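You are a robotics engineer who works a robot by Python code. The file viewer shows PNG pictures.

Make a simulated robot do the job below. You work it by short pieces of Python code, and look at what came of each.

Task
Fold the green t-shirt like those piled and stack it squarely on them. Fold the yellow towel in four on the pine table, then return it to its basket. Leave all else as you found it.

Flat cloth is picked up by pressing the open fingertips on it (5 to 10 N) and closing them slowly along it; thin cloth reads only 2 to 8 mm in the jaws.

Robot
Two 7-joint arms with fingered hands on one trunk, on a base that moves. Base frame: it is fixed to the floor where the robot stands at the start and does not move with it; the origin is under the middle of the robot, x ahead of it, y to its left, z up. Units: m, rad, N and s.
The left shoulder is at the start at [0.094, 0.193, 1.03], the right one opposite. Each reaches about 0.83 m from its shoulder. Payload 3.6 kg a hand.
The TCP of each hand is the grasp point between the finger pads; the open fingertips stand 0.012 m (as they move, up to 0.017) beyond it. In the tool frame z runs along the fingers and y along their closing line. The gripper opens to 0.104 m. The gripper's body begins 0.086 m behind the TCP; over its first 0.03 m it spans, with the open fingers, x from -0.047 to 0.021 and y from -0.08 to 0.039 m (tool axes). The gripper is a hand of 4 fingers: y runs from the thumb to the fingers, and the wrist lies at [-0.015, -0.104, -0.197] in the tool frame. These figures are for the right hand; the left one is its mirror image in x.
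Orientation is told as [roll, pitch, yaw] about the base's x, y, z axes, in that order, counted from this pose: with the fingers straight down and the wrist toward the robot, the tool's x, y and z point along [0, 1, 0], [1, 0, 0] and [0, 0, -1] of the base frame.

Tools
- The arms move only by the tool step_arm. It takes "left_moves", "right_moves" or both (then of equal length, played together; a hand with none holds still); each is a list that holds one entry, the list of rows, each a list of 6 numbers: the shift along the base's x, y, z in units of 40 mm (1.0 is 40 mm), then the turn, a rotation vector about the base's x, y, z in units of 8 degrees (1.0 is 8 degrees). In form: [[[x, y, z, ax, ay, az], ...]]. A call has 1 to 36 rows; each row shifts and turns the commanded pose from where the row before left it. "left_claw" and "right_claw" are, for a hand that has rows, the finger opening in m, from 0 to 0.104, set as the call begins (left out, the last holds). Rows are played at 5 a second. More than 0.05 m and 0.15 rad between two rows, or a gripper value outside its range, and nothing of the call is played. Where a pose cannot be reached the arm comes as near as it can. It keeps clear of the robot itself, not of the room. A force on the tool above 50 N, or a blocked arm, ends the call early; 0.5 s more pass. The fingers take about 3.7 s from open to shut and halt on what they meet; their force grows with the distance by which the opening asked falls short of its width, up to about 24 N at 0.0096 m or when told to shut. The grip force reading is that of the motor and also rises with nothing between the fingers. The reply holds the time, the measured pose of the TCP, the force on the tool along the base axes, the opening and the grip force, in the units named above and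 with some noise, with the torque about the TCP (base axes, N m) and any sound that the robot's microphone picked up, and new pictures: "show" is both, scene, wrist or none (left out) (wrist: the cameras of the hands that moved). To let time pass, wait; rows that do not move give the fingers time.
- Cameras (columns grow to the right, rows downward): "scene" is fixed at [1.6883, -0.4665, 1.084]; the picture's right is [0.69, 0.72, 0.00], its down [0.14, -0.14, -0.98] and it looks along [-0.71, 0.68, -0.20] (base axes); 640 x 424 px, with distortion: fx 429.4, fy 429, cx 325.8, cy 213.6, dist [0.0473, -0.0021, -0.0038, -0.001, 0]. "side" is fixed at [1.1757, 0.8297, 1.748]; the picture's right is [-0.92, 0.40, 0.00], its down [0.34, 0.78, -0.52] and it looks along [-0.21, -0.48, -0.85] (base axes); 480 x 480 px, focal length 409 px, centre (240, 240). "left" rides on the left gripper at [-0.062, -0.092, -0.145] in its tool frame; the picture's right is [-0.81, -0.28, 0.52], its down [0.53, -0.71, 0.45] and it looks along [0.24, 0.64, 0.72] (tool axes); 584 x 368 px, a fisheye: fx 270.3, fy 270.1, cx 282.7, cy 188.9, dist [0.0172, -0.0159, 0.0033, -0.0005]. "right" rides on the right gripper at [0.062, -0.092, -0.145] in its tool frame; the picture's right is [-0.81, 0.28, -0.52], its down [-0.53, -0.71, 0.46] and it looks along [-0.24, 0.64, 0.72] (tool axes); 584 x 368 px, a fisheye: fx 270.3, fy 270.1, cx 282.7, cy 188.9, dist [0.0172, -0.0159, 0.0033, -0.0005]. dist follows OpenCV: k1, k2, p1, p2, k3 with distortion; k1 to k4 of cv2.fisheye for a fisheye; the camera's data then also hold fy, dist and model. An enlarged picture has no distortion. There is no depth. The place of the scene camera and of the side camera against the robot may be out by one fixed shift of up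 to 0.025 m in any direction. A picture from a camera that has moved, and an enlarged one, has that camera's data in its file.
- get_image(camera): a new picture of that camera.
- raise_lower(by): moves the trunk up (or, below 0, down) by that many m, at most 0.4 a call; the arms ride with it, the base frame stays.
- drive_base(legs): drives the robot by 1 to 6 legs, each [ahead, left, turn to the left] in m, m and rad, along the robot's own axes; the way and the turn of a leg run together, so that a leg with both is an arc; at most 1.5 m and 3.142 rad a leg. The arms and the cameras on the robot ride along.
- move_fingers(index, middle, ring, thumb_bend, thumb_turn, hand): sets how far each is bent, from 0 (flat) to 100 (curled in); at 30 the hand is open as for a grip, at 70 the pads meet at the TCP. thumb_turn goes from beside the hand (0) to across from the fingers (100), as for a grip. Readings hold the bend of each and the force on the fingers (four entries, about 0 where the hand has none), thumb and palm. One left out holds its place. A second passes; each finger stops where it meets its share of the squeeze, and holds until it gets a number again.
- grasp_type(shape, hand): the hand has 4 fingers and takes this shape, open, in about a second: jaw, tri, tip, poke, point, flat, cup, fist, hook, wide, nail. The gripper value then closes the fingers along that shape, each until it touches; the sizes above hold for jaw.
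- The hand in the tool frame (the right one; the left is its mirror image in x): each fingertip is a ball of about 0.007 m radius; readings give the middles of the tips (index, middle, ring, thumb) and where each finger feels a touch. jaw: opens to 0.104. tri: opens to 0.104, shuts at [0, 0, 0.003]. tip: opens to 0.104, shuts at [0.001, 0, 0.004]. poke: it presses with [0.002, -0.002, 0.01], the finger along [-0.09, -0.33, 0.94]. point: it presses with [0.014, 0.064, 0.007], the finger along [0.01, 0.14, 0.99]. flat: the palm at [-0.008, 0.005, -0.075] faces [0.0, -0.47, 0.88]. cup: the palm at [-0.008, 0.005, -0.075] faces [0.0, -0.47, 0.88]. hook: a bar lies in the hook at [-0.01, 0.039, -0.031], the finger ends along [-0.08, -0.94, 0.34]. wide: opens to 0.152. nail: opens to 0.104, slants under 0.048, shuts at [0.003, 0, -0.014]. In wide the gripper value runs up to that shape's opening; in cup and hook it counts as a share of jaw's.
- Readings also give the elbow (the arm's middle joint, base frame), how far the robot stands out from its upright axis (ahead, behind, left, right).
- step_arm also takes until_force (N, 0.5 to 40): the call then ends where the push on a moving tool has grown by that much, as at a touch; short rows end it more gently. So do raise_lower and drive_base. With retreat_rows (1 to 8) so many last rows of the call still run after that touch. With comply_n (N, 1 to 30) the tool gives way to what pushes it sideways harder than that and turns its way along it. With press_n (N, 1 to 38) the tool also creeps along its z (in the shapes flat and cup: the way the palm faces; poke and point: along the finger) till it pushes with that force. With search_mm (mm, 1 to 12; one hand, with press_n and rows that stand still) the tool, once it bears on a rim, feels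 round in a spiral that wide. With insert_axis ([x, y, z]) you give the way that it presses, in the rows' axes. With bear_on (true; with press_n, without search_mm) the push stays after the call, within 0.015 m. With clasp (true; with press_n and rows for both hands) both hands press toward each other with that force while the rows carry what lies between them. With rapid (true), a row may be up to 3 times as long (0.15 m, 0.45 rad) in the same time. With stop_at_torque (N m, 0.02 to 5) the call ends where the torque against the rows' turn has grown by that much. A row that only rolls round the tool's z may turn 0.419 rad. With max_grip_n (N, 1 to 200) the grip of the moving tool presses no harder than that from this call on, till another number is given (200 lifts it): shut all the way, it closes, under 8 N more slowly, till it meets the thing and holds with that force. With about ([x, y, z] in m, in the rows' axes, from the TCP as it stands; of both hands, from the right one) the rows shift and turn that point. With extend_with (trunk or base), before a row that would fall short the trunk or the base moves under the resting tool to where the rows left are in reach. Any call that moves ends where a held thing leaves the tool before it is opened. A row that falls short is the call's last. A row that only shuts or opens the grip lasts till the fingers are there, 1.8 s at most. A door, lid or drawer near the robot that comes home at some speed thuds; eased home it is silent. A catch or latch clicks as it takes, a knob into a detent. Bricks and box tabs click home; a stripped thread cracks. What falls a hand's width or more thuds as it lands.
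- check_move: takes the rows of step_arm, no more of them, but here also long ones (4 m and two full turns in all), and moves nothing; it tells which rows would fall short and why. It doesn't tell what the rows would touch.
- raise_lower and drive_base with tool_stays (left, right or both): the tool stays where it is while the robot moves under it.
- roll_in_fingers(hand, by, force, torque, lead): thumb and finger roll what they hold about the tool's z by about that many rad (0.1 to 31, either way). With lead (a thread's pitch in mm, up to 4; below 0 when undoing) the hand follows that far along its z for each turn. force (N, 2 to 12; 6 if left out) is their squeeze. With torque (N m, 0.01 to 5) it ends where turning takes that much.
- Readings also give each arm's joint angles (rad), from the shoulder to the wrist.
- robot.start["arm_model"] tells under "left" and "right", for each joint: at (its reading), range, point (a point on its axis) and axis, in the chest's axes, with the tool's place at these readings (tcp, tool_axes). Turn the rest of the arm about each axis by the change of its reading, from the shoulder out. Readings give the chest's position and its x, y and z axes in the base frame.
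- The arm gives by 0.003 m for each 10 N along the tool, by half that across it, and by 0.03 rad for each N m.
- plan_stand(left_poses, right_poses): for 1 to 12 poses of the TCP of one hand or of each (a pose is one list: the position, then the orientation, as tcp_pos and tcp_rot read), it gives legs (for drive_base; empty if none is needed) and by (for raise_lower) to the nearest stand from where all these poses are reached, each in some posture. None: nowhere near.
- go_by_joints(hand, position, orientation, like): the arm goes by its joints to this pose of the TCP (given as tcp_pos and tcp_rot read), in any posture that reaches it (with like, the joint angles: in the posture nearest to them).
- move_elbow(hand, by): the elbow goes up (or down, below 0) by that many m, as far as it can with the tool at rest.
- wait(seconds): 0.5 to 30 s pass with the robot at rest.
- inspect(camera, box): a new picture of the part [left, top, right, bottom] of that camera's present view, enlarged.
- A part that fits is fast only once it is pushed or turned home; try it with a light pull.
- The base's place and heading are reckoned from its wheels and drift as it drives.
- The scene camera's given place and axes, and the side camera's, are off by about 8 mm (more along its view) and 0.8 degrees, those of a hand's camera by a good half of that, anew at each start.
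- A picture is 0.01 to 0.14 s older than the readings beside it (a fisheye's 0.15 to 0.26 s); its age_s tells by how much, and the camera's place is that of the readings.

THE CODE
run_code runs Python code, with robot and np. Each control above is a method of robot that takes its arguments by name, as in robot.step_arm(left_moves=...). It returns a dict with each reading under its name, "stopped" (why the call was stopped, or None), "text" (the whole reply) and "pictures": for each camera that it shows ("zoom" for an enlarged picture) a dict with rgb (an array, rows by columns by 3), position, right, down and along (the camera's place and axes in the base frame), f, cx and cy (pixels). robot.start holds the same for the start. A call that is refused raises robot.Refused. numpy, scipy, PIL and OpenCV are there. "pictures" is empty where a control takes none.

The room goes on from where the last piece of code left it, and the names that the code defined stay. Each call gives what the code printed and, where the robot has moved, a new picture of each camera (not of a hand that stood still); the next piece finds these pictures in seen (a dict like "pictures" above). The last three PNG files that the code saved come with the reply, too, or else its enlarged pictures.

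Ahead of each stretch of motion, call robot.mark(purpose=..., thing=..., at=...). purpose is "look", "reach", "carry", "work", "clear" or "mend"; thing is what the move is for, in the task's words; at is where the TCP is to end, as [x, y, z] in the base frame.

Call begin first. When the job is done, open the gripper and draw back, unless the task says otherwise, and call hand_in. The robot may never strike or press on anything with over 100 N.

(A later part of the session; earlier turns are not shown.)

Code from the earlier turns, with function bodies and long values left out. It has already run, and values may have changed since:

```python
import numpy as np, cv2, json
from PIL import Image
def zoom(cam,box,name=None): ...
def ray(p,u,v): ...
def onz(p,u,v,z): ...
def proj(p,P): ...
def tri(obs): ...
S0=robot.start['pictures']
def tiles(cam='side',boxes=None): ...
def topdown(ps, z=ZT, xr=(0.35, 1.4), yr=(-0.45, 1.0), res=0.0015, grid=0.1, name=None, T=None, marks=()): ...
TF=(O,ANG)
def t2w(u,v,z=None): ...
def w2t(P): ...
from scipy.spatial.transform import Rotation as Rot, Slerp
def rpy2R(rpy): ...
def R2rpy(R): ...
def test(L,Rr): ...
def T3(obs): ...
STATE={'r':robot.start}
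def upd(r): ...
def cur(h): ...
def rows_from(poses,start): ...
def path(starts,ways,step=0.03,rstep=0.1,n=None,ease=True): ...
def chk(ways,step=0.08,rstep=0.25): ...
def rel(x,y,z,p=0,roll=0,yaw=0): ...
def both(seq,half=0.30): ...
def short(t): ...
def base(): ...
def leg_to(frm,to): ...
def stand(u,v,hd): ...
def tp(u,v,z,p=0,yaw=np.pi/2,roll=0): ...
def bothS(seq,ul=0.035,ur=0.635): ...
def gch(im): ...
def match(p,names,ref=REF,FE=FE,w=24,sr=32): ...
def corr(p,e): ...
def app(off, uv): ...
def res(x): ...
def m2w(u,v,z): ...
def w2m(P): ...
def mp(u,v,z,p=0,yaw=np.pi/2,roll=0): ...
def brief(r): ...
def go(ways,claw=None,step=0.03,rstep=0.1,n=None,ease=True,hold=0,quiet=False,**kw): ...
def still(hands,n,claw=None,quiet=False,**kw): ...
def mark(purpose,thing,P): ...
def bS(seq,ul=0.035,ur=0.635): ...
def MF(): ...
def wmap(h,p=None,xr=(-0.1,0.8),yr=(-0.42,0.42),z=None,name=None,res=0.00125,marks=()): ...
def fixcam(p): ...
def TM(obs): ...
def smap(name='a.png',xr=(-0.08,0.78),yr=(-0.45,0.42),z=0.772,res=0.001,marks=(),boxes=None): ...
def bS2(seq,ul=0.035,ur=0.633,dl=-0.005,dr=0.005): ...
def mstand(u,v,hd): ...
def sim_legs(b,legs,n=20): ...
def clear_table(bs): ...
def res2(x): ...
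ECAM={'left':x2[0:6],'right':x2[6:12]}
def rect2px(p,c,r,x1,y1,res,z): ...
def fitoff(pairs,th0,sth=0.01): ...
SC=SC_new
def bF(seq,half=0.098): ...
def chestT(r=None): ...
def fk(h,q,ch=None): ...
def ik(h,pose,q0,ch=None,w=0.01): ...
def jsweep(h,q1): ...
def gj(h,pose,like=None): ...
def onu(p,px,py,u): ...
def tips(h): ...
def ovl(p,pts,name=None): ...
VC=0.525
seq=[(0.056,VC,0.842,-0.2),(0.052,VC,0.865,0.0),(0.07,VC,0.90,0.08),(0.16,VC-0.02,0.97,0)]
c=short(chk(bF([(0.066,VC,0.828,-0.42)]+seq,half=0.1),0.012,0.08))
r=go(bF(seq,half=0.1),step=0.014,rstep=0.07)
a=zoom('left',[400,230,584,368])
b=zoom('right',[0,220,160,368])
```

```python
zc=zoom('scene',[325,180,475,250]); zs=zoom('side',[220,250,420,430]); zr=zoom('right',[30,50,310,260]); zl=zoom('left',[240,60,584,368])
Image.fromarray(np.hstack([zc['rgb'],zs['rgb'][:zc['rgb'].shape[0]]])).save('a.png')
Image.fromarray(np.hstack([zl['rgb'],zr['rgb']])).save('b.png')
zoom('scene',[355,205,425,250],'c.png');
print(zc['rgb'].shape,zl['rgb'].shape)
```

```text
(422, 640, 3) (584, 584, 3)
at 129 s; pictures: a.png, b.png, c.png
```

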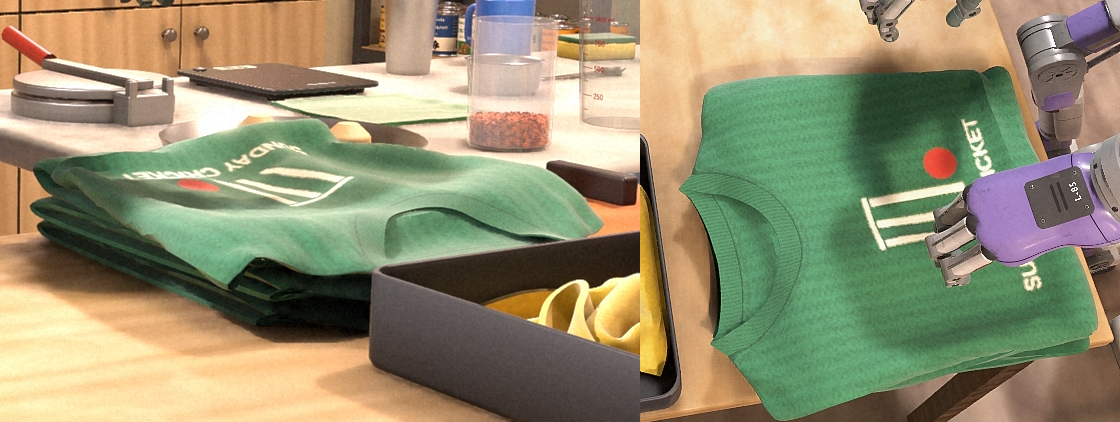

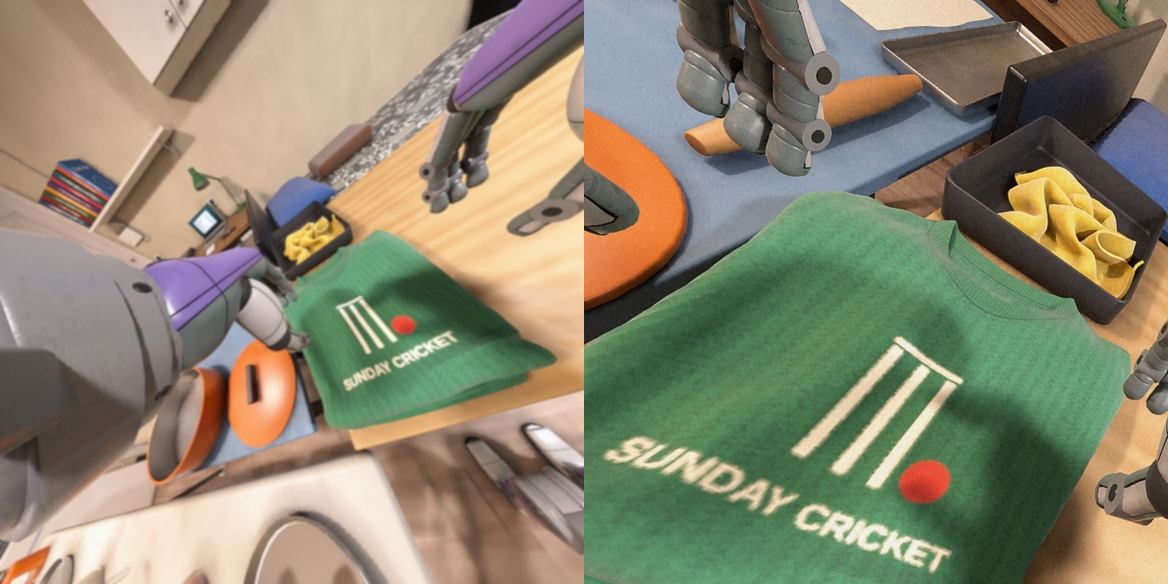

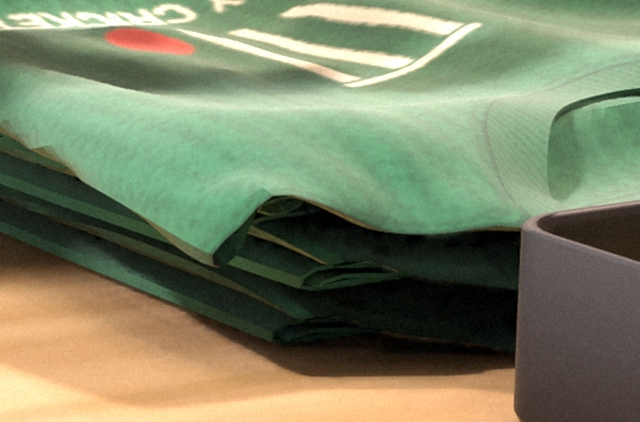

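```python
for nm,a,b in [('sh R',(228,289),(68,91)),('sh L',(603,224),(140,419)),('ball',(198,185),(297,162)),('barR',(287,207),(224,200)),('barL',(352,177),(241,250)),('fold R',(35,170),(362,68)),('col L',(585,241),(73,343))]:
    print(nm,T3([(zc,*a),(zs,*b)]))
```

```text
sh R (array([0.3416, 0.3584, 0.7994]), [0.0005, 0.0005])
sh L (array([0.3337, 0.6922, 0.8057]), [0.0013, 0.0013])
ball (array([0.1293, 0.4821, 0.8192]), [0.0001, 0.0001])
barR (array([0.2095, 0.5066, 0.8135]), [0.0012, 0.0012])
barL (array([0.2108, 0.5637, 0.8313]), [0.0001, 0.0001])
fold R (array([0.0337, 0.3932, 0.8239]), [0.0012, 0.0012])
col L (array([0.3831, 0.6205, 0.8111]), [0.0027, 0.0027])
at 129 s; pictures: none, as the robot has not moved
```

```python
def tipose(h,u,v,z,roll,p=0,yaw=0):
    # pose whose line between index and thumb tips has its middle at (u,v,z)
    R=mp(0,0,0,p,yaw,roll)[1]; off=np.array([0.006 if h=='right' else -0.006,0,0.004])
    return (m2w(u,v,z)-R@off,R)
def bT(seq,roll=0.28,u=0.268): return {'right':[tipose('right',u,vr,zr,roll) for vr,zr,vl,zl in seq],'left':[tipose('left',u,vl,zl,-roll) for vr,zr,vl,zl in seq]}
app1=[(0.335,0.87,0.712,0.87),(0.337,0.783,0.712,0.788)]
push=[(0.370,0.791,0.684,0.795),(0.384,0.806,0.671,0.809),(0.412,0.816,0.642,0.819)]
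c=short(chk(bT(app1+push+[(0.36,0.83,0.69,0.835),(0.35,0.9,0.70,0.9)]),0.02,0.15)); print(c)
print('lid edge',[w2t(onz(S0['side'],*px,0.77)).round(3) for px in [(365,427),(330,440),(318,470),(400,437)]])
if c.startswith('every'):
    mark('reach','green t-shirt',m2w(0.268,0.525,0.785))
    r=go(bT(app1),claw=0.085,step=0.02); print(w2m(r['left_elbow']))
    zoom('scene',[330,150,490,260],'a.png'); zoom('side',[200,230,430,460],'b.png');
```

```text
every row is in reach
lid edge [array([0.147, 0.741, 0.77 ]), array([0.229, 0.754, 0.77 ]), array([0.269, 0.805, 0.77 ]), array([0.078, 0.772, 0.77 ])]
t 132.9 stopped None chest [0.4165, 0.5379, 1.1736]
left M [0.2682 0.7191 0.7904] rot [-0.276, 0.0, -0.272] F [-0.1, 0.4, -0.1] w 0.0856 g 0.1 ff [0.0, 0.0, 0.1, 0.0, 0.0, 0.0]
right M [0.2676 0.33   0.7855] rot [0.274, -0.002, -0.267] F [0.8, -0.3, 0.4] w 0.0844 g 0.0 ff [0.0, 0.1, 0.0, 0.1, 0.0, 0.0]
[-0.0720516   0.77470477  1.14      ]
at 133 s; pictures: scene, right, left, side, a.png, b.png
```

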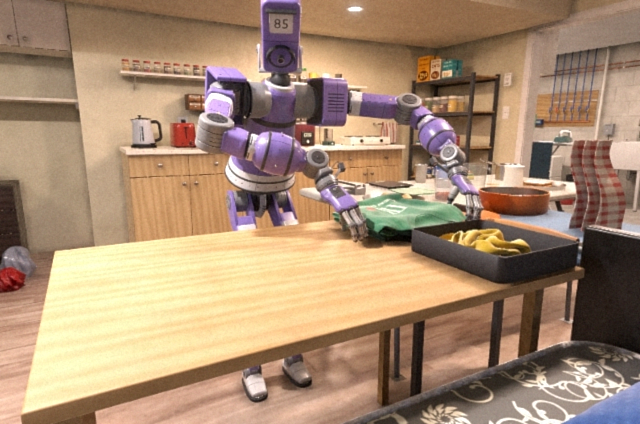

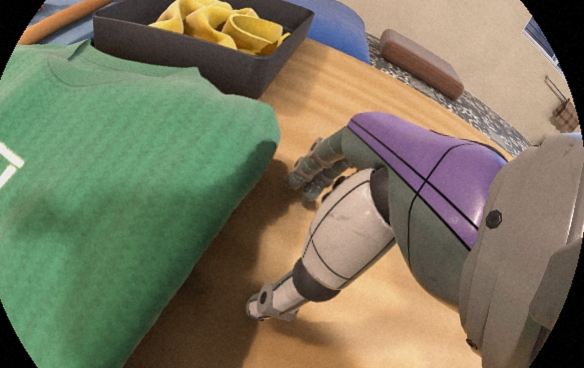

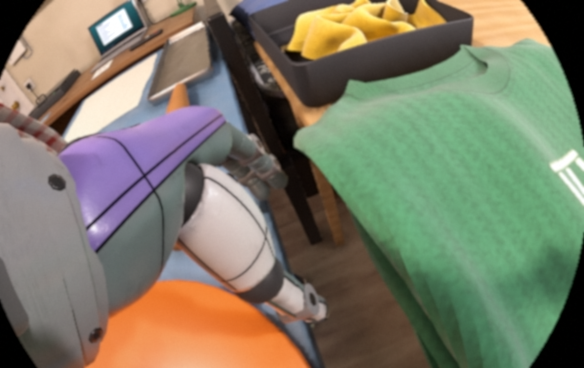

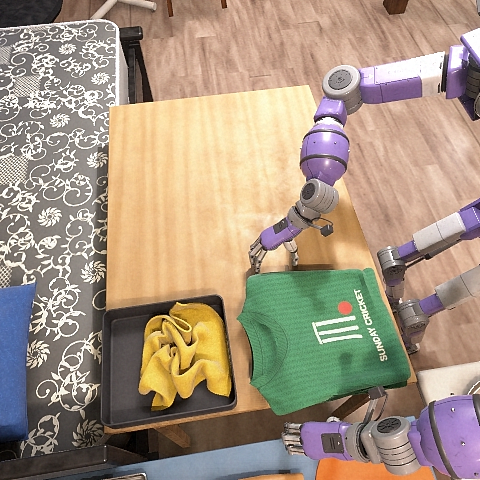

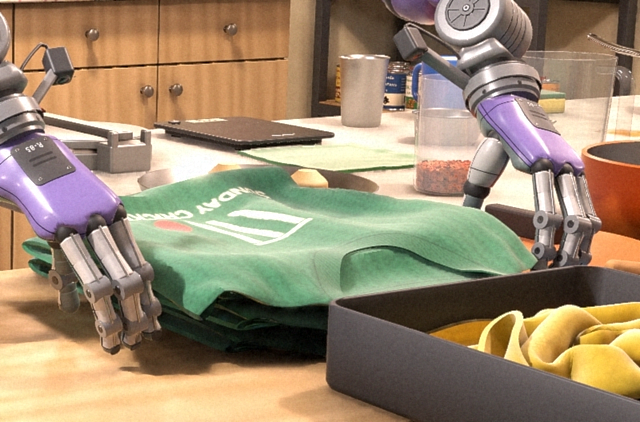

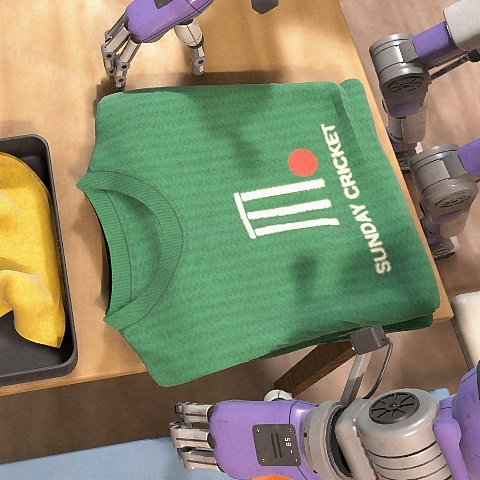

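```python
mark('work','green t-shirt',m2w(0.268,0.525,0.818))
r=go(bT(push),step=0.006,until_force=5)
zoom('scene',[330,150,490,260],'a.png'); zoom('side',[200,230,430,460],'b.png');
```

```text
t 137.1 stopped None chest [0.4164, 0.5379, 1.1735]
left M [0.2677 0.6498 0.8218] rot [-0.281, -0.003, -0.27] F [-0.1, 0.5, 0.0] w 0.086 g 0.1 ff [0.1, 0.1, 0.0, 0.0, 0.0, 0.0]
right M [0.2686 0.4047 0.8179] rot [0.281, -0.005, -0.276] F [0.7, -0.4, 0.6] w 0.0844 g 0.1 ff [0.1, 0.0, 0.1, 0.0, 0.0, 0.0]
at 137 s; pictures: scene, right, left, side, a.png, b.png
```

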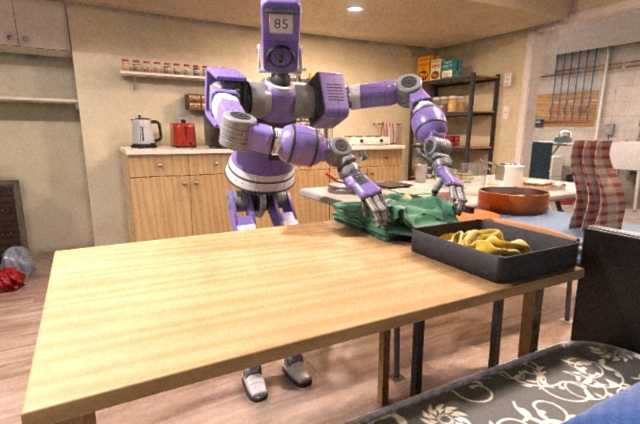

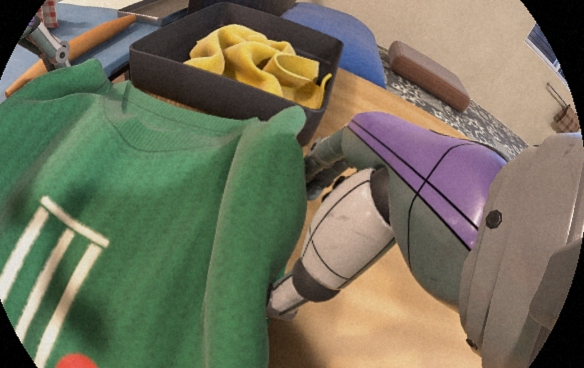

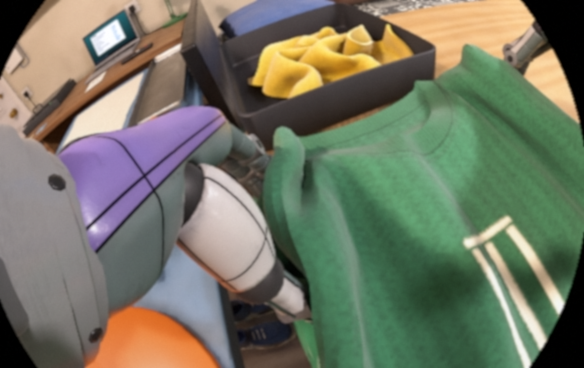

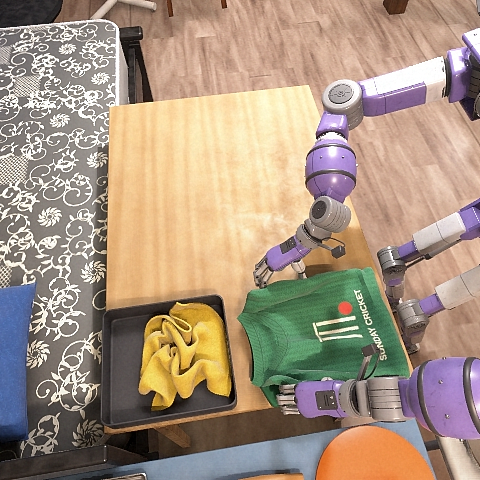

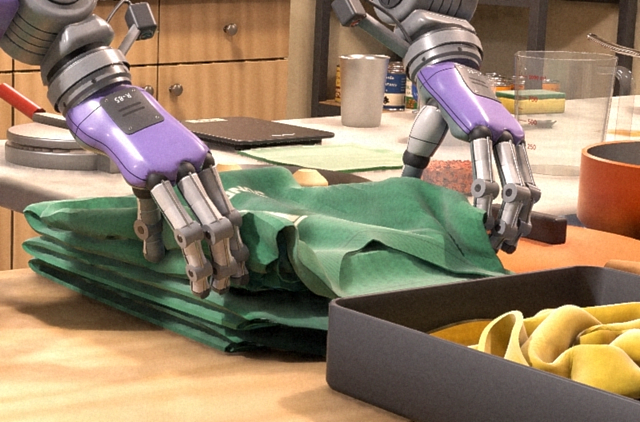

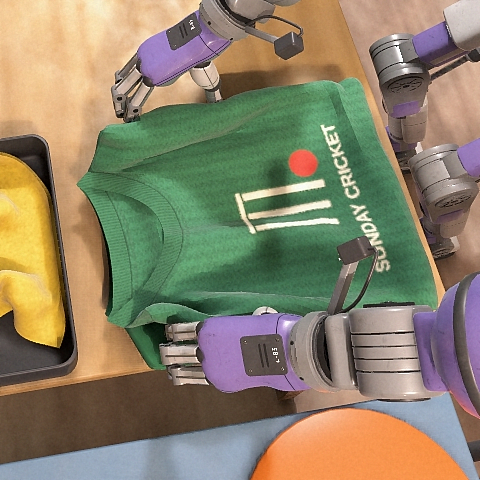

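```python
mark('clear','green t-shirt',m2w(0.25,0.525,0.93))
r=go(bT([(0.385,0.815,0.668,0.818),(0.355,0.83,0.70,0.835),(0.335,0.88,0.71,0.885),(0.30,0.95,0.70,0.955)]),step=0.016)
zc=zoom('scene',[325,180,475,250],'a.png'); zs=zoom('side',[220,250,420,430]); smap('b.png',xr=(-0.08,0.5),yr=(0.25,0.8),z=0.815,boxes=[[200,230,430,460]]);
```

```text
t 140.6 stopped None chest [0.4162, 0.538, 1.1745]
left M [0.2688 0.7062 0.9568] rot [-0.283, -0.003, -0.27] F [-0.1, 0.3, 0.3] w 0.086 g 0.1 ff [0.1, 0.2, 0.1, 0.0, 0.0, 0.1]
right M [0.268  0.2933 0.9526] rot [0.286, 0.002, -0.276] F [0.9, -0.3, 0.3] w 0.0844 g 0.1 ff [0.0, 0.0, 0.0, 0.0, 0.0, 0.0]
at 141 s; pictures: scene, right, left, side, a.png, b.png
```

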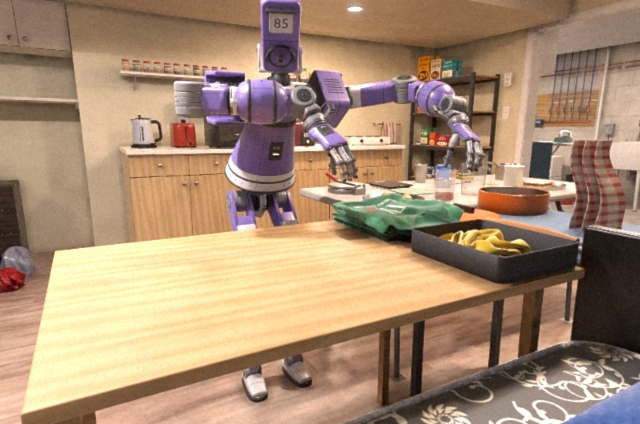

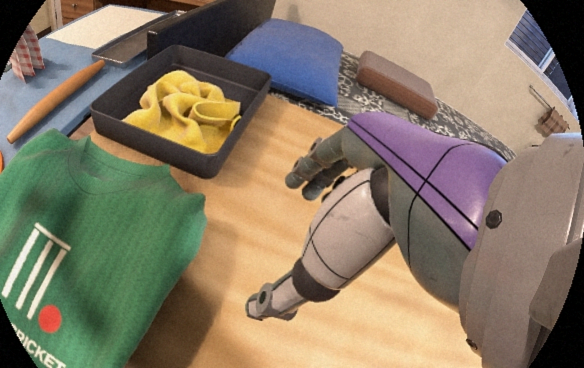

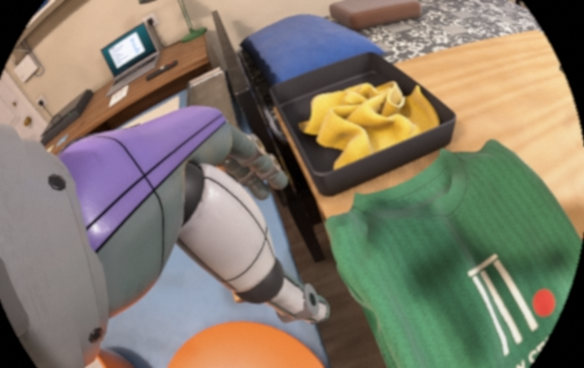

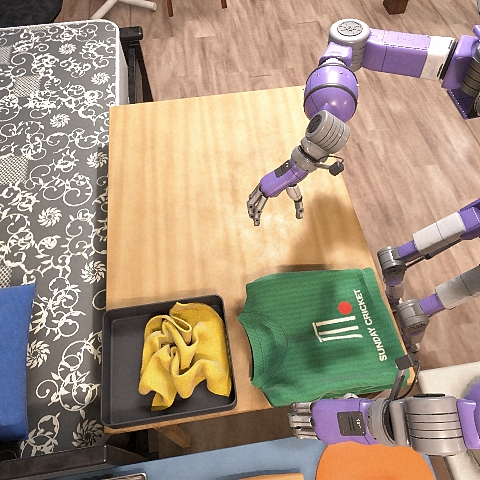

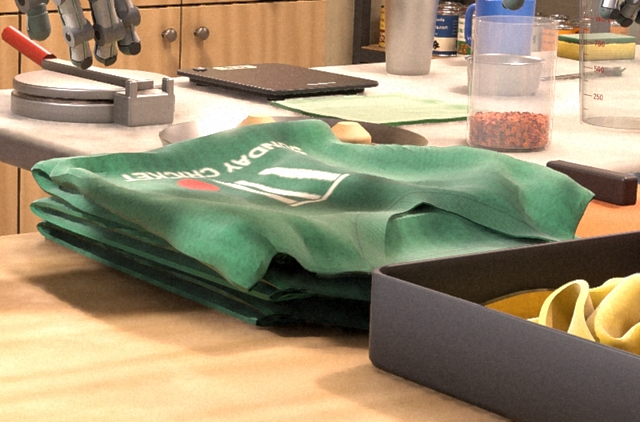

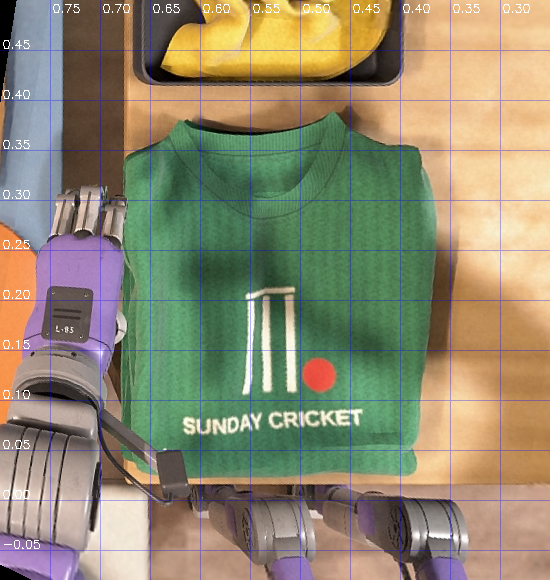

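```python
def rT(seq,roll=0.28,u=0.232): return {'right':[tipose('right',u,v,z,roll) for v,z in seq]}
a1=[(0.335,0.86),(0.343,0.785)]; p1=[(0.372,0.792),(0.385,0.806),(0.416,0.817)]; o1=[(0.385,0.816),(0.355,0.83),(0.32,0.89),(0.27,0.96)]
c=short(chk(rT(a1+p1+o1),0.02,0.15)); print(c); assert c.startswith('every')
mark('work','green t-shirt',m2w(0.232,0.41,0.82))
r=go(rT(a1),claw=0.07,step=0.02,quiet=True)
r=go(rT(p1),step=0.006,until_force=5)
mark('clear','green t-shirt',m2w(0.232,0.27,0.96))
r=go(rT(o1),step=0.016)
zc=zoom('scene',[325,180,475,250],'a.png'); zs=zoom('side',[220,250,420,430]); smap('b.png',xr=(-0.08,0.5),yr=(0.25,0.8),z=0.815,boxes=[[200,230,430,460]]);
```

```text
every row is in reach
t 147.1 stopped None chest [0.4162, 0.5379, 1.1746]
left M [0.269  0.706  0.9567] rot [-0.283, -0.003, -0.27] F [-0.2, 0.4, 0.0] w 0.086 g 0.0 ff [0.0, 0.1, 0.0, 0.0, 0.0, 0.1]
right M [0.2327 0.4093 0.8191] rot [0.277, -0.003, -0.272] F [0.6, -0.8, 0.5] w 0.0704 g 0.0 ff [0.1, 0.0, 0.0, 0.0, 0.0, 0.0]
t 150.9 stopped None chest [0.4165, 0.5379, 1.1732]
left M [0.269  0.7061 0.9566] rot [-0.283, -0.003, -0.27] F [-0.1, 0.4, 0.0] w 0.086 g 0.1 ff [0.0, 0.1, 0.2, 0.0, 0.1, 0.1]
right M [0.2314 0.2638 0.9618] rot [0.279, -0.003, -0.272] F [0.9, -0.3, -0.1] w 0.0704 g 0.0 ff [0.0, 0.0, 0.0, 0.0, 0.1, 0.0]
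at 151 s; pictures: scene, right, side, a.png, b.png
```

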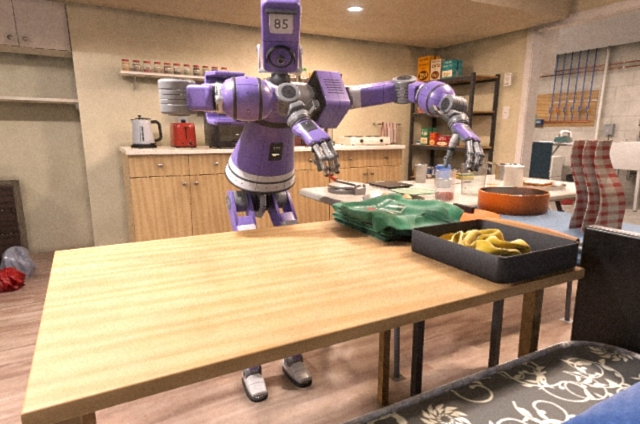

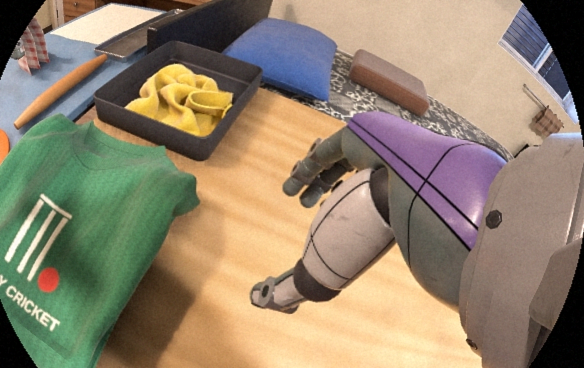

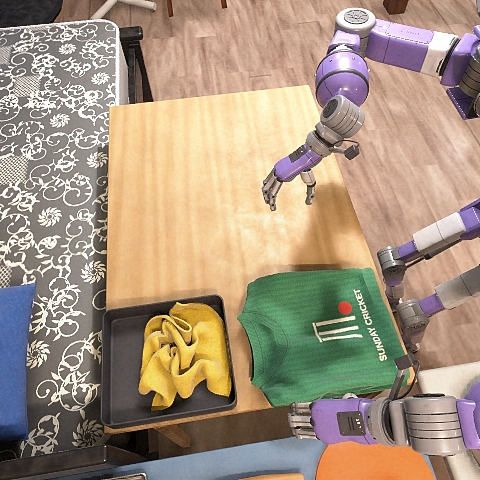

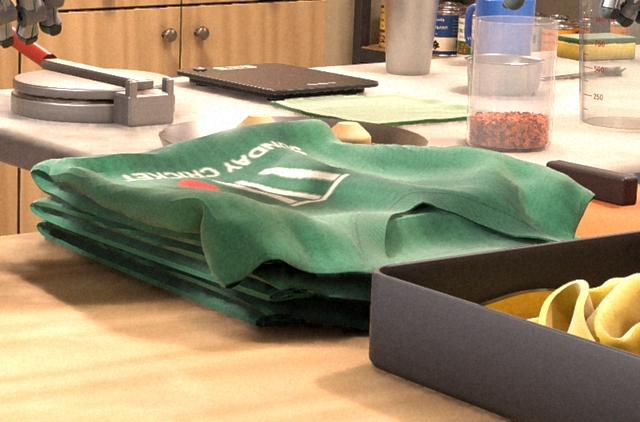

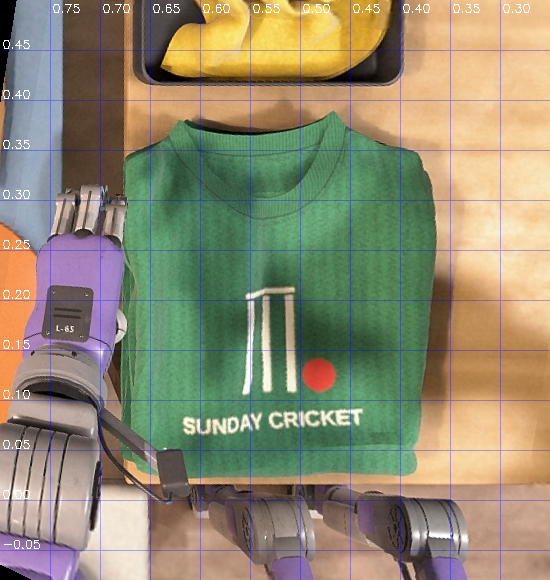

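```python
tS=zoom('side',[125,292,245,412],'a.png')
tR=zoom('right',[130,50,250,150]); tL=zoom('left',[290,65,450,180])
Image.fromarray(np.hstack([tL['rgb'],tR['rgb']])).save('b.png')
tC=zoom('scene',[430,205,540,275],'c.png')
tRc=corr(tR,ECAM['right']); tLc=corr(tL,ECAM['left'])
```

```text
at 151 s; pictures: a.png, b.png, c.png
```

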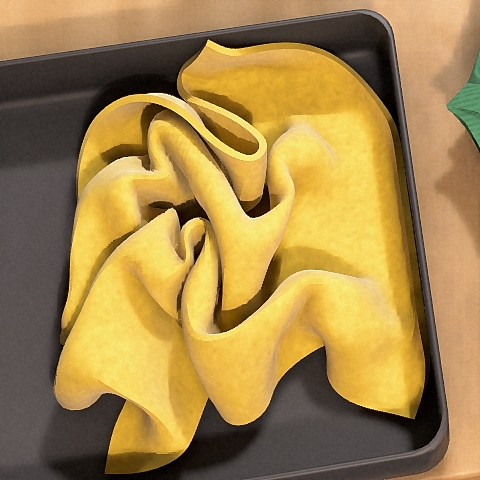

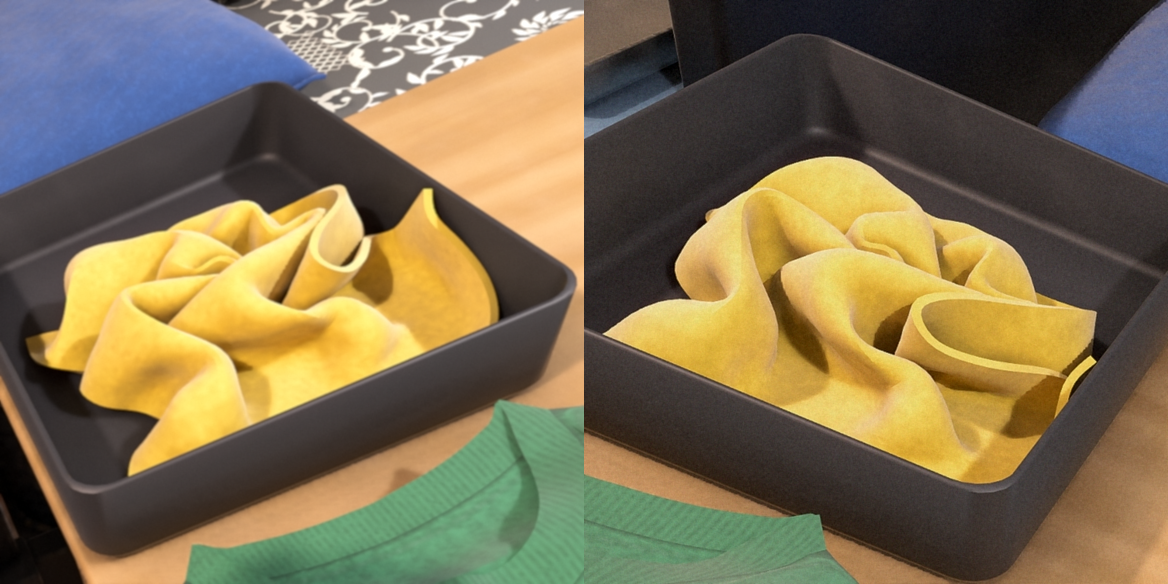

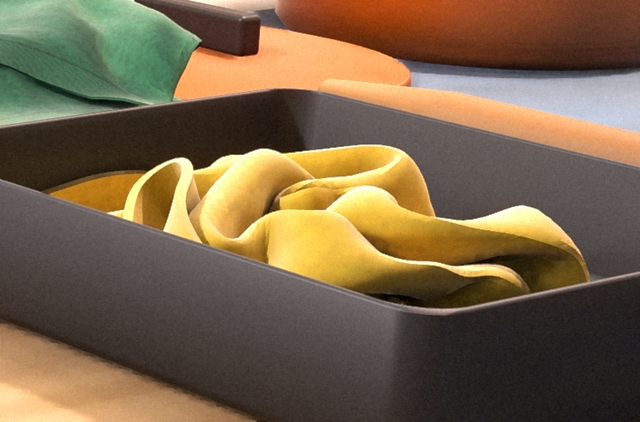

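```python
tSf=fixcam(tS); tCf=fixcam(tC)
print('A',TM([(tSf,208,41),(tLc,428,190)]))
print('C',TM([(tSf,106,472),(tLc,27,340)]))
print('loop',TM([(tSf,262,150),(tLc,325,265),(tRc,335,305)]))
print('hump near B',TM([(tSf,300,275),(tLc,215,345)]))
print('rim near-left',TM([(tSf,437,458),(tLc,85,488)]),'rim near-right',TM([(tSf,385,18),(tLc,572,278),(tRc,415,488)]))
for z in (0.77,0.785): print(z,'B',w2m(onz(tSf,413,418,z)).round(3),'edge',[w2m(onz(tSf,*px,z)).round(3)[:2] for px in [(425,370),(412,250),(398,150),(370,90),(320,52),(260,42)]])
tb=zoom('side',[95,285,250,440])
topdown([tb],z=0.78,T=TF,xr=(0.38,0.73),yr=(0.36,0.70),res=0.0005,grid=0.02,name='a.png');
```

```text
A (array([0.5238, 0.4149, 0.8254]), [0.0004, 0.0004])
C (array([0.6034, 0.6367, 0.7739]), [0.0003, 0.0003])
loop (array([0.5028, 0.4838, 0.8245]), [0.005, 0.0024, 0.0068])
hump near B (array([0.4848, 0.5576, 0.8165]), [0.001, 0.001])
rim near-left (array([0.4242, 0.6586, 0.8187]), [0.0066, 0.0066]) rim near-right (array([0.4238, 0.4085, 0.822 ]), [0.0087, 0.0039, 0.0069])
0.77 B [0.433 0.635 0.77 ] edge [array([0.423, 0.61 ]), array([0.421, 0.542]), array([0.421, 0.48 ]), array([0.433, 0.439]), array([0.46, 0.41]), array([0.497, 0.397])]
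0.785 B [0.433 0.637 0.785] edge [array([0.423, 0.613]), array([0.421, 0.546]), array([0.421, 0.485]), array([0.433, 0.445]), array([0.46 , 0.416]), array([0.496, 0.403])]
at 151 s; pictures: a.png
```

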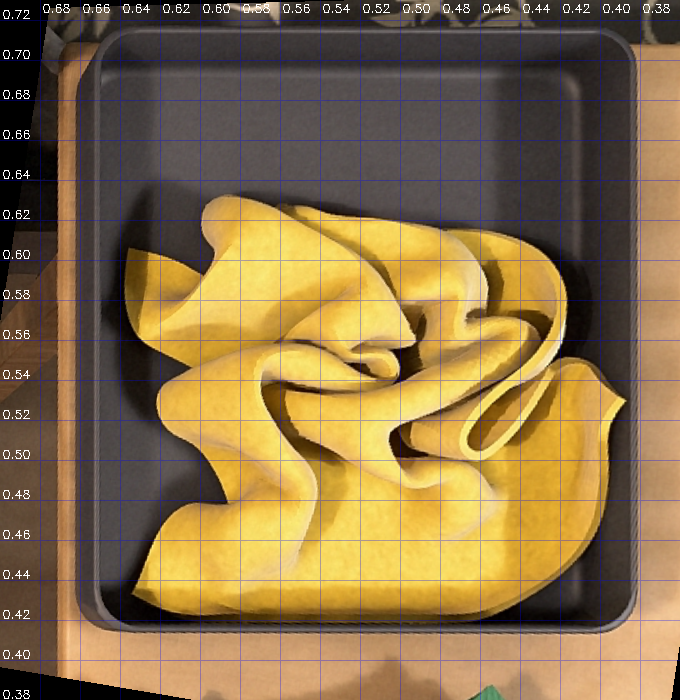

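```python
gL=mp(0.468,0.617,0.778,0.08,yaw=-0.35); gR=mp(0.487,0.448,0.778,0.0,yaw=0)
def pl(p): return [float(a) for a in list(p[0])+list(R2rpy(p[1]))]
up=lambda p,dz,du=0,dv=0:(p[0]+np.array(list(m2w(du,dv,0)[:2]-m2w(0,0,0)[:2])+[dz]),p[1])
print(robot.plan_stand(left_poses=[pl(gL),pl(up(gL,0.15))],right_poses=[pl(gR),pl(up(gR,0.15))])['text'])
def chest_at(st):
    b=base(); cp,cR=chestT(); d=st[2]-b[2]; Rz=Rot.from_rotvec([0,0,d]).as_matrix()
    return Rz@(cp-[b[0],b[1],0])+[st[0],st[1],0],Rz@cR
def chk_from(st,ways,step=0.03,rstep=0.15):
    # dry-check as if the base stood at st
    b=base(); Rz=Rot.from_rotvec([0,0,b[2]-st[2]]).as_matrix()
    w={h:[(Rz@(p-[st[0],st[1],0])+[b[0],b[1],0],Rz@R) for p,R in ways[h]] for h in ways}
    return short(chk(w,step,rstep))
for s in [(-0.17,0.40,0),(-0.15,0.40,0),(-0.17,0.36,0.2)]:
    st=mstand(*s)
    print(s,chk_from(st,{'left':[up(gL,0.12),gL,up(gL,0.2,-0.03),mp(0.42,0.60,1.25,-0.5,yaw=-0.1)],'right':[up(gR,0.12),gR,up(gR,0.2,-0.03),mp(0.42,0.40,1.25,-0.5,yaw=0)]},0.045))
print(STATE['r']['left_joint angles'],STATE['r']['right_joint angles'])
```

```text
legs: [[0.3, 0.0, 0.0]]
by: 0.0
(-0.17, 0.4, 0) every row is in reach
(-0.15, 0.4, 0) every row is in reach
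(-0.17, 0.36, 0.2) left hand would fall short: row 6, 7, 8, 9, 10, 11, 12, 13 (row 6: joint 1, 2 at its end (1 is at the shoulder); short by 0.008 m and 0.035 rad; another posture of the ar
[-0.442, 1.902, 0.668, 1.518, 2.009, -0.611, 0.112] [2.004, 0.768, -1.552, 2.073, -2.227, 1.194, -1.62]
at 151 s; pictures: scene, side
```

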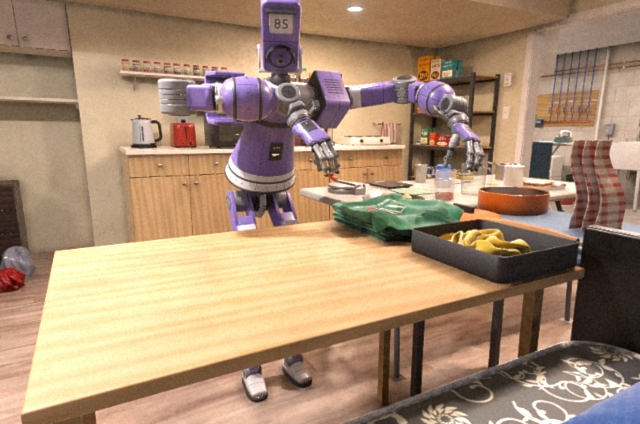

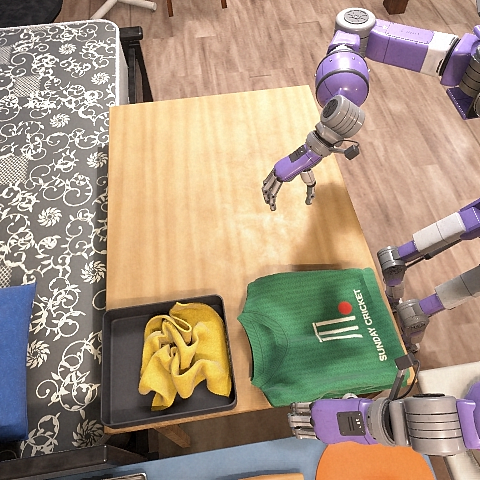

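```python
mark('reach','yellow towel',m2w(0.478,0.53,0.78))
r=upd(robot.drive_base(legs=[leg_to(base(),mstand(-0.16,0.395,0))])); brief(r); print(r['text'][-420:])
W={'left':[up(gL,0.10)],'right':[up(gR,0.10)]}
c=short(chk(W,0.03,0.15)); print(c); assert c.startswith('every')
r=go(W,claw=0.05,step=0.025); print(w2m(r['left_elbow']),w2m(r['right_elbow']))
pts=tips('left')+tips('right')
z1=zoom('scene',[410,165,540,250]); z2=zoom('side',[150,275,290,415])
ovl(z1,pts,'a.png'); ovl(z2,pts,'b.png');
```

```text
t 152.8 stopped None chest [0.5641, 0.5846, 1.1733]
left M [0.3983 0.7879 0.9571] rot [-0.283, 0.004, -0.276] F [-0.2, 0.0, 0.3] w 0.086 g 0.1 ff [0.1, 0.0, 0.1, 0.1, 0.0, 0.1]
right M [0.3598 0.3456 0.9621] rot [0.279, -0.004, -0.278] F [0.4, 0.0, 0.2] w 0.0704 g 0.0 ff [0.1, 0.1, 0.1, 0.1, 0.1, 0.0]
.0281, 0.0433, -0.0005], [-0.0002, -0.0432, 0.0032]]
right_joint angles: [2.004, 0.768, -1.552, 2.073, -2.225, 1.194, -1.62]
right_elbow: [0.713, 0.14, 1.149]
trunk travel left (down, up): [-0.397, 0.139]
robot x, y, heading: [0.5108, 0.5941, -0.27]
stands out: [0.64, 0.26, 0.56, 0.45]
chest position: [0.5641, 0.5846, 1.1733]
chest axes: [[0.847, -0.2354, -0.4766], [0.2679, 0.9635, 0.0002], [0.4592, -0.1278, 0.8791]]
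every row is in reach
t 155.3 stopped None chest [0.5648, 0.5849, 1.1738]
left M [0.4687 0.6172 0.8782] rot [0.0, 0.079, -0.618] F [0.1, 0.6, 0.4] w 0.0504 g 0.1 ff [0.1, 0.0, 0.1, 0.1, 0.0, 0.0]
right M [0.4877 0.4486 0.8774] rot [-0.002, 0.005, -0.274] F [0.7, -0.3, 0.2] w 0.0496 g 0.0 ff [0.1, 0.0, 0.0, 0.1, 0.1, 0.0]
[0.15957782 0.76307371 1.22      ] [0.21818053 0.20532914 1.121     ]
at 155 s; pictures: scene, right, left, side, a.png, b.png
```

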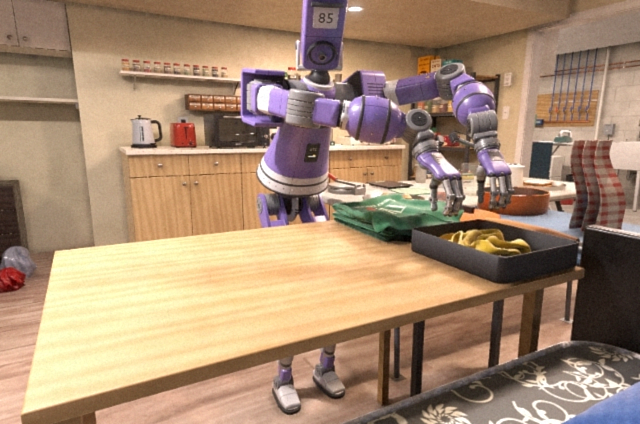

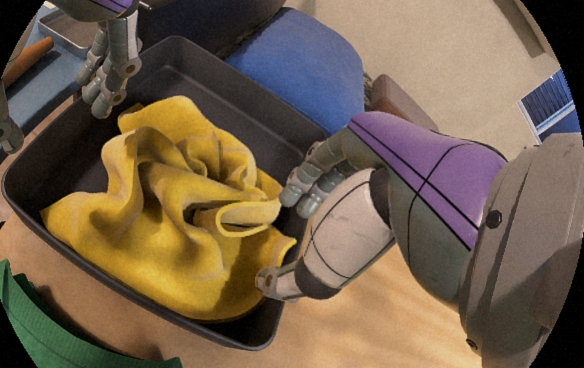

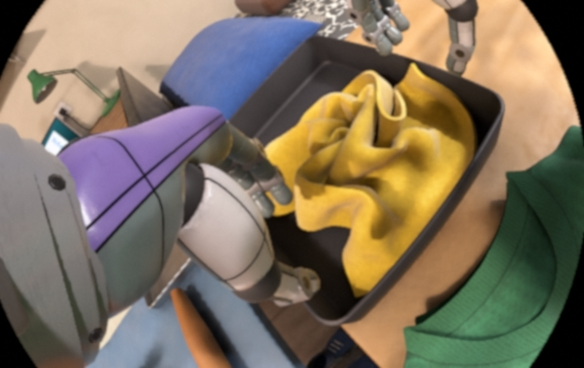

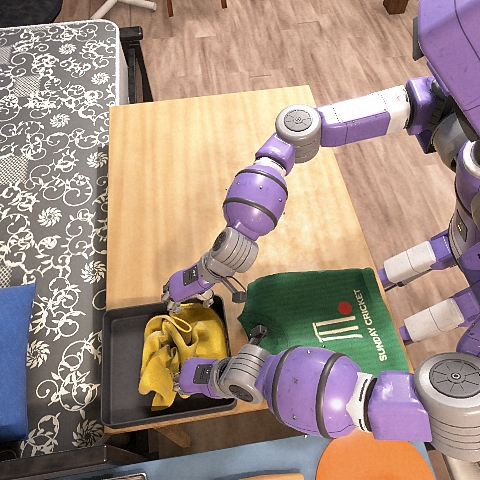

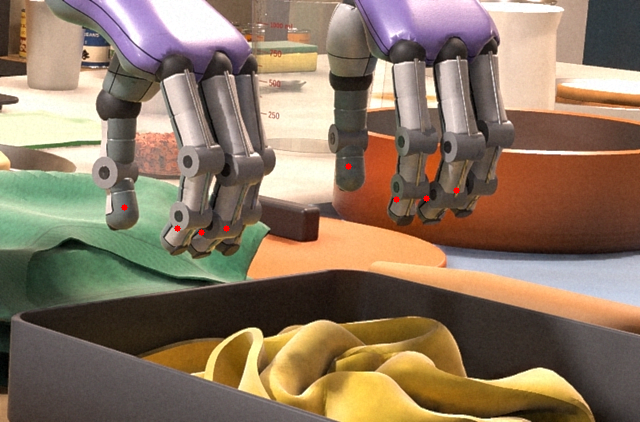

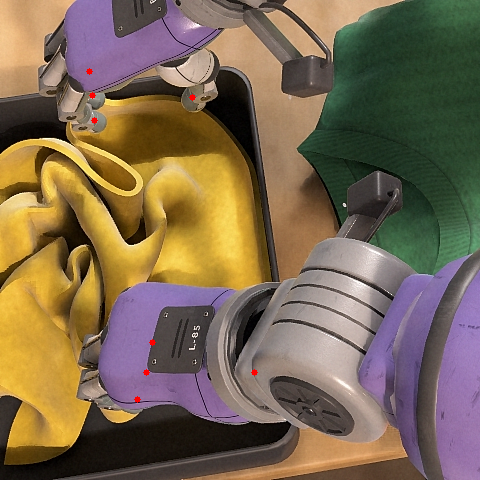

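```python
Lc=corr(seen['left'],ECAM['left']); Rc=corr(seen['right'],ECAM['right'])
print('A',TM([(Lc,413,64),(Rc,295,241)]),'B',TM([(Lc,356,296),(Rc,41,212)]))
print('loop end',TM([(Lc,398,118),(Rc,217,222)]))
print([w2m(onz(Rc,*px,0.82)).round(3)[:2] for px in [(217,222),(228,233),(250,231),(270,226),(285,235)]])
a=wmap('right',xr=(0.38,0.62),yr=(0.37,0.69),z=0.818,res=0.0005,name='a.png',marks=[(0.474*SC,0.452*SC),(0.468*SC,0.617*SC)])
a=wmap('left',xr=(0.38,0.62),yr=(0.37,0.69),z=0.818,res=0.0005,name='b.png',marks=[(0.474*SC,0.452*SC),(0.468*SC,0.617*SC)])
zoom('right',[190,160,340,330],'c.png');
```

```text
A (array([0.5208, 0.4137, 0.8289]), [0.0008, 0.0008]) B (array([0.4353, 0.6279, 0.7721]), [0.0011, 0.0011])
loop end (array([0.4923, 0.4852, 0.8361]), [0.0024, 0.0024])
[array([0.504, 0.483]), array([0.5  , 0.471]), array([0.512, 0.454]), array([0.528, 0.438]), array([0.528, 0.421])]
at 155 s; pictures: a.png, b.png, c.png
```

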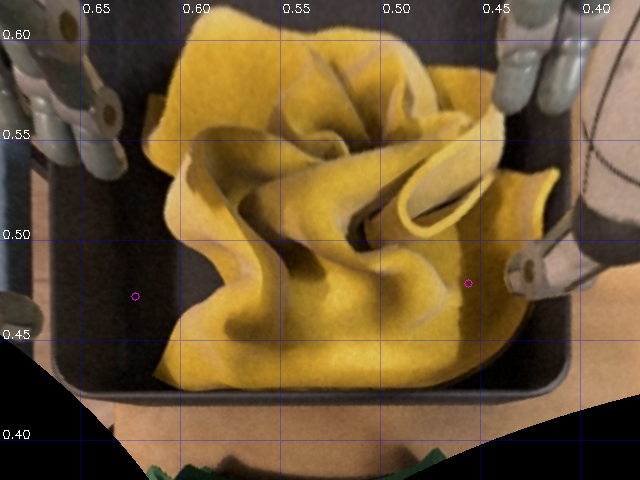

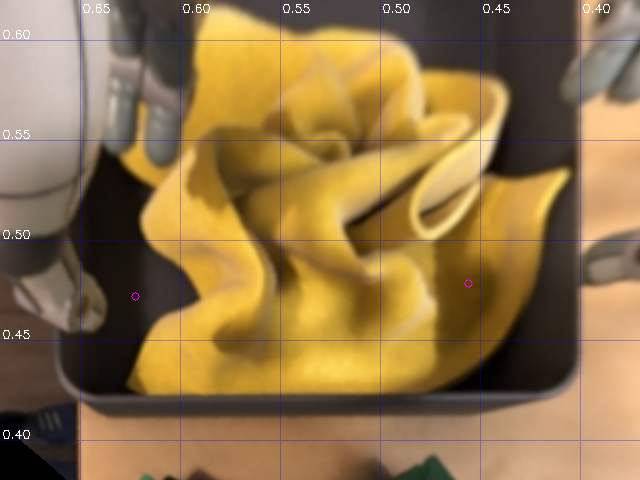

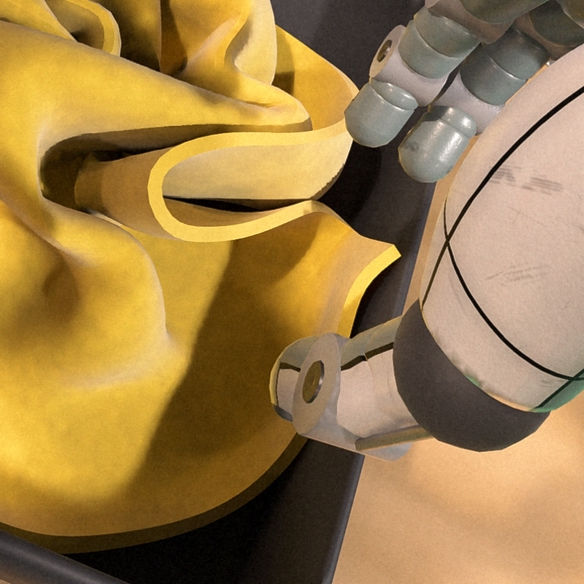

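```python
r=upd(robot.grasp_type(shape='tip',hand='right')); print(r['right_fingertips'],r['right_bend'],r['right_grip_width'])
gL=mp(0.467,0.612,0.778,0.08,yaw=-0.35)
gR=mp(0.523,0.425,0.814,0.0,yaw=-0.12,roll=-0.3)
W={'left':[up(gL,0.065)],'right':[up(gR,0.04)]}
print(short(chk({'left':[up(gL,0.065),gL],'right':[up(gR,0.04),gR]},0.02,0.1)))
zoom('scene',[410,150,540,240],'a.png'); zoom('left',[330,0,500,130],'b.png');
```

```text
[[0.0, 0.0577, 0.0032], [-0.0089, -0.0037, -0.0447], [-0.0248, -0.0066, -0.0523], [0.0, -0.0594, 0.0026]] [30.0, 91.0, 93.0, 33.0, 97.0] 0.0992
right hand would fall short: row 6 (row 6: joint 2 at its end (1 is at the shoulder); short by 0.011 m and 0.0 rad; the last pose is in reach with the trunk moved by -0.0
at 156 s; pictures: scene, right, side, a.png, b.png
```

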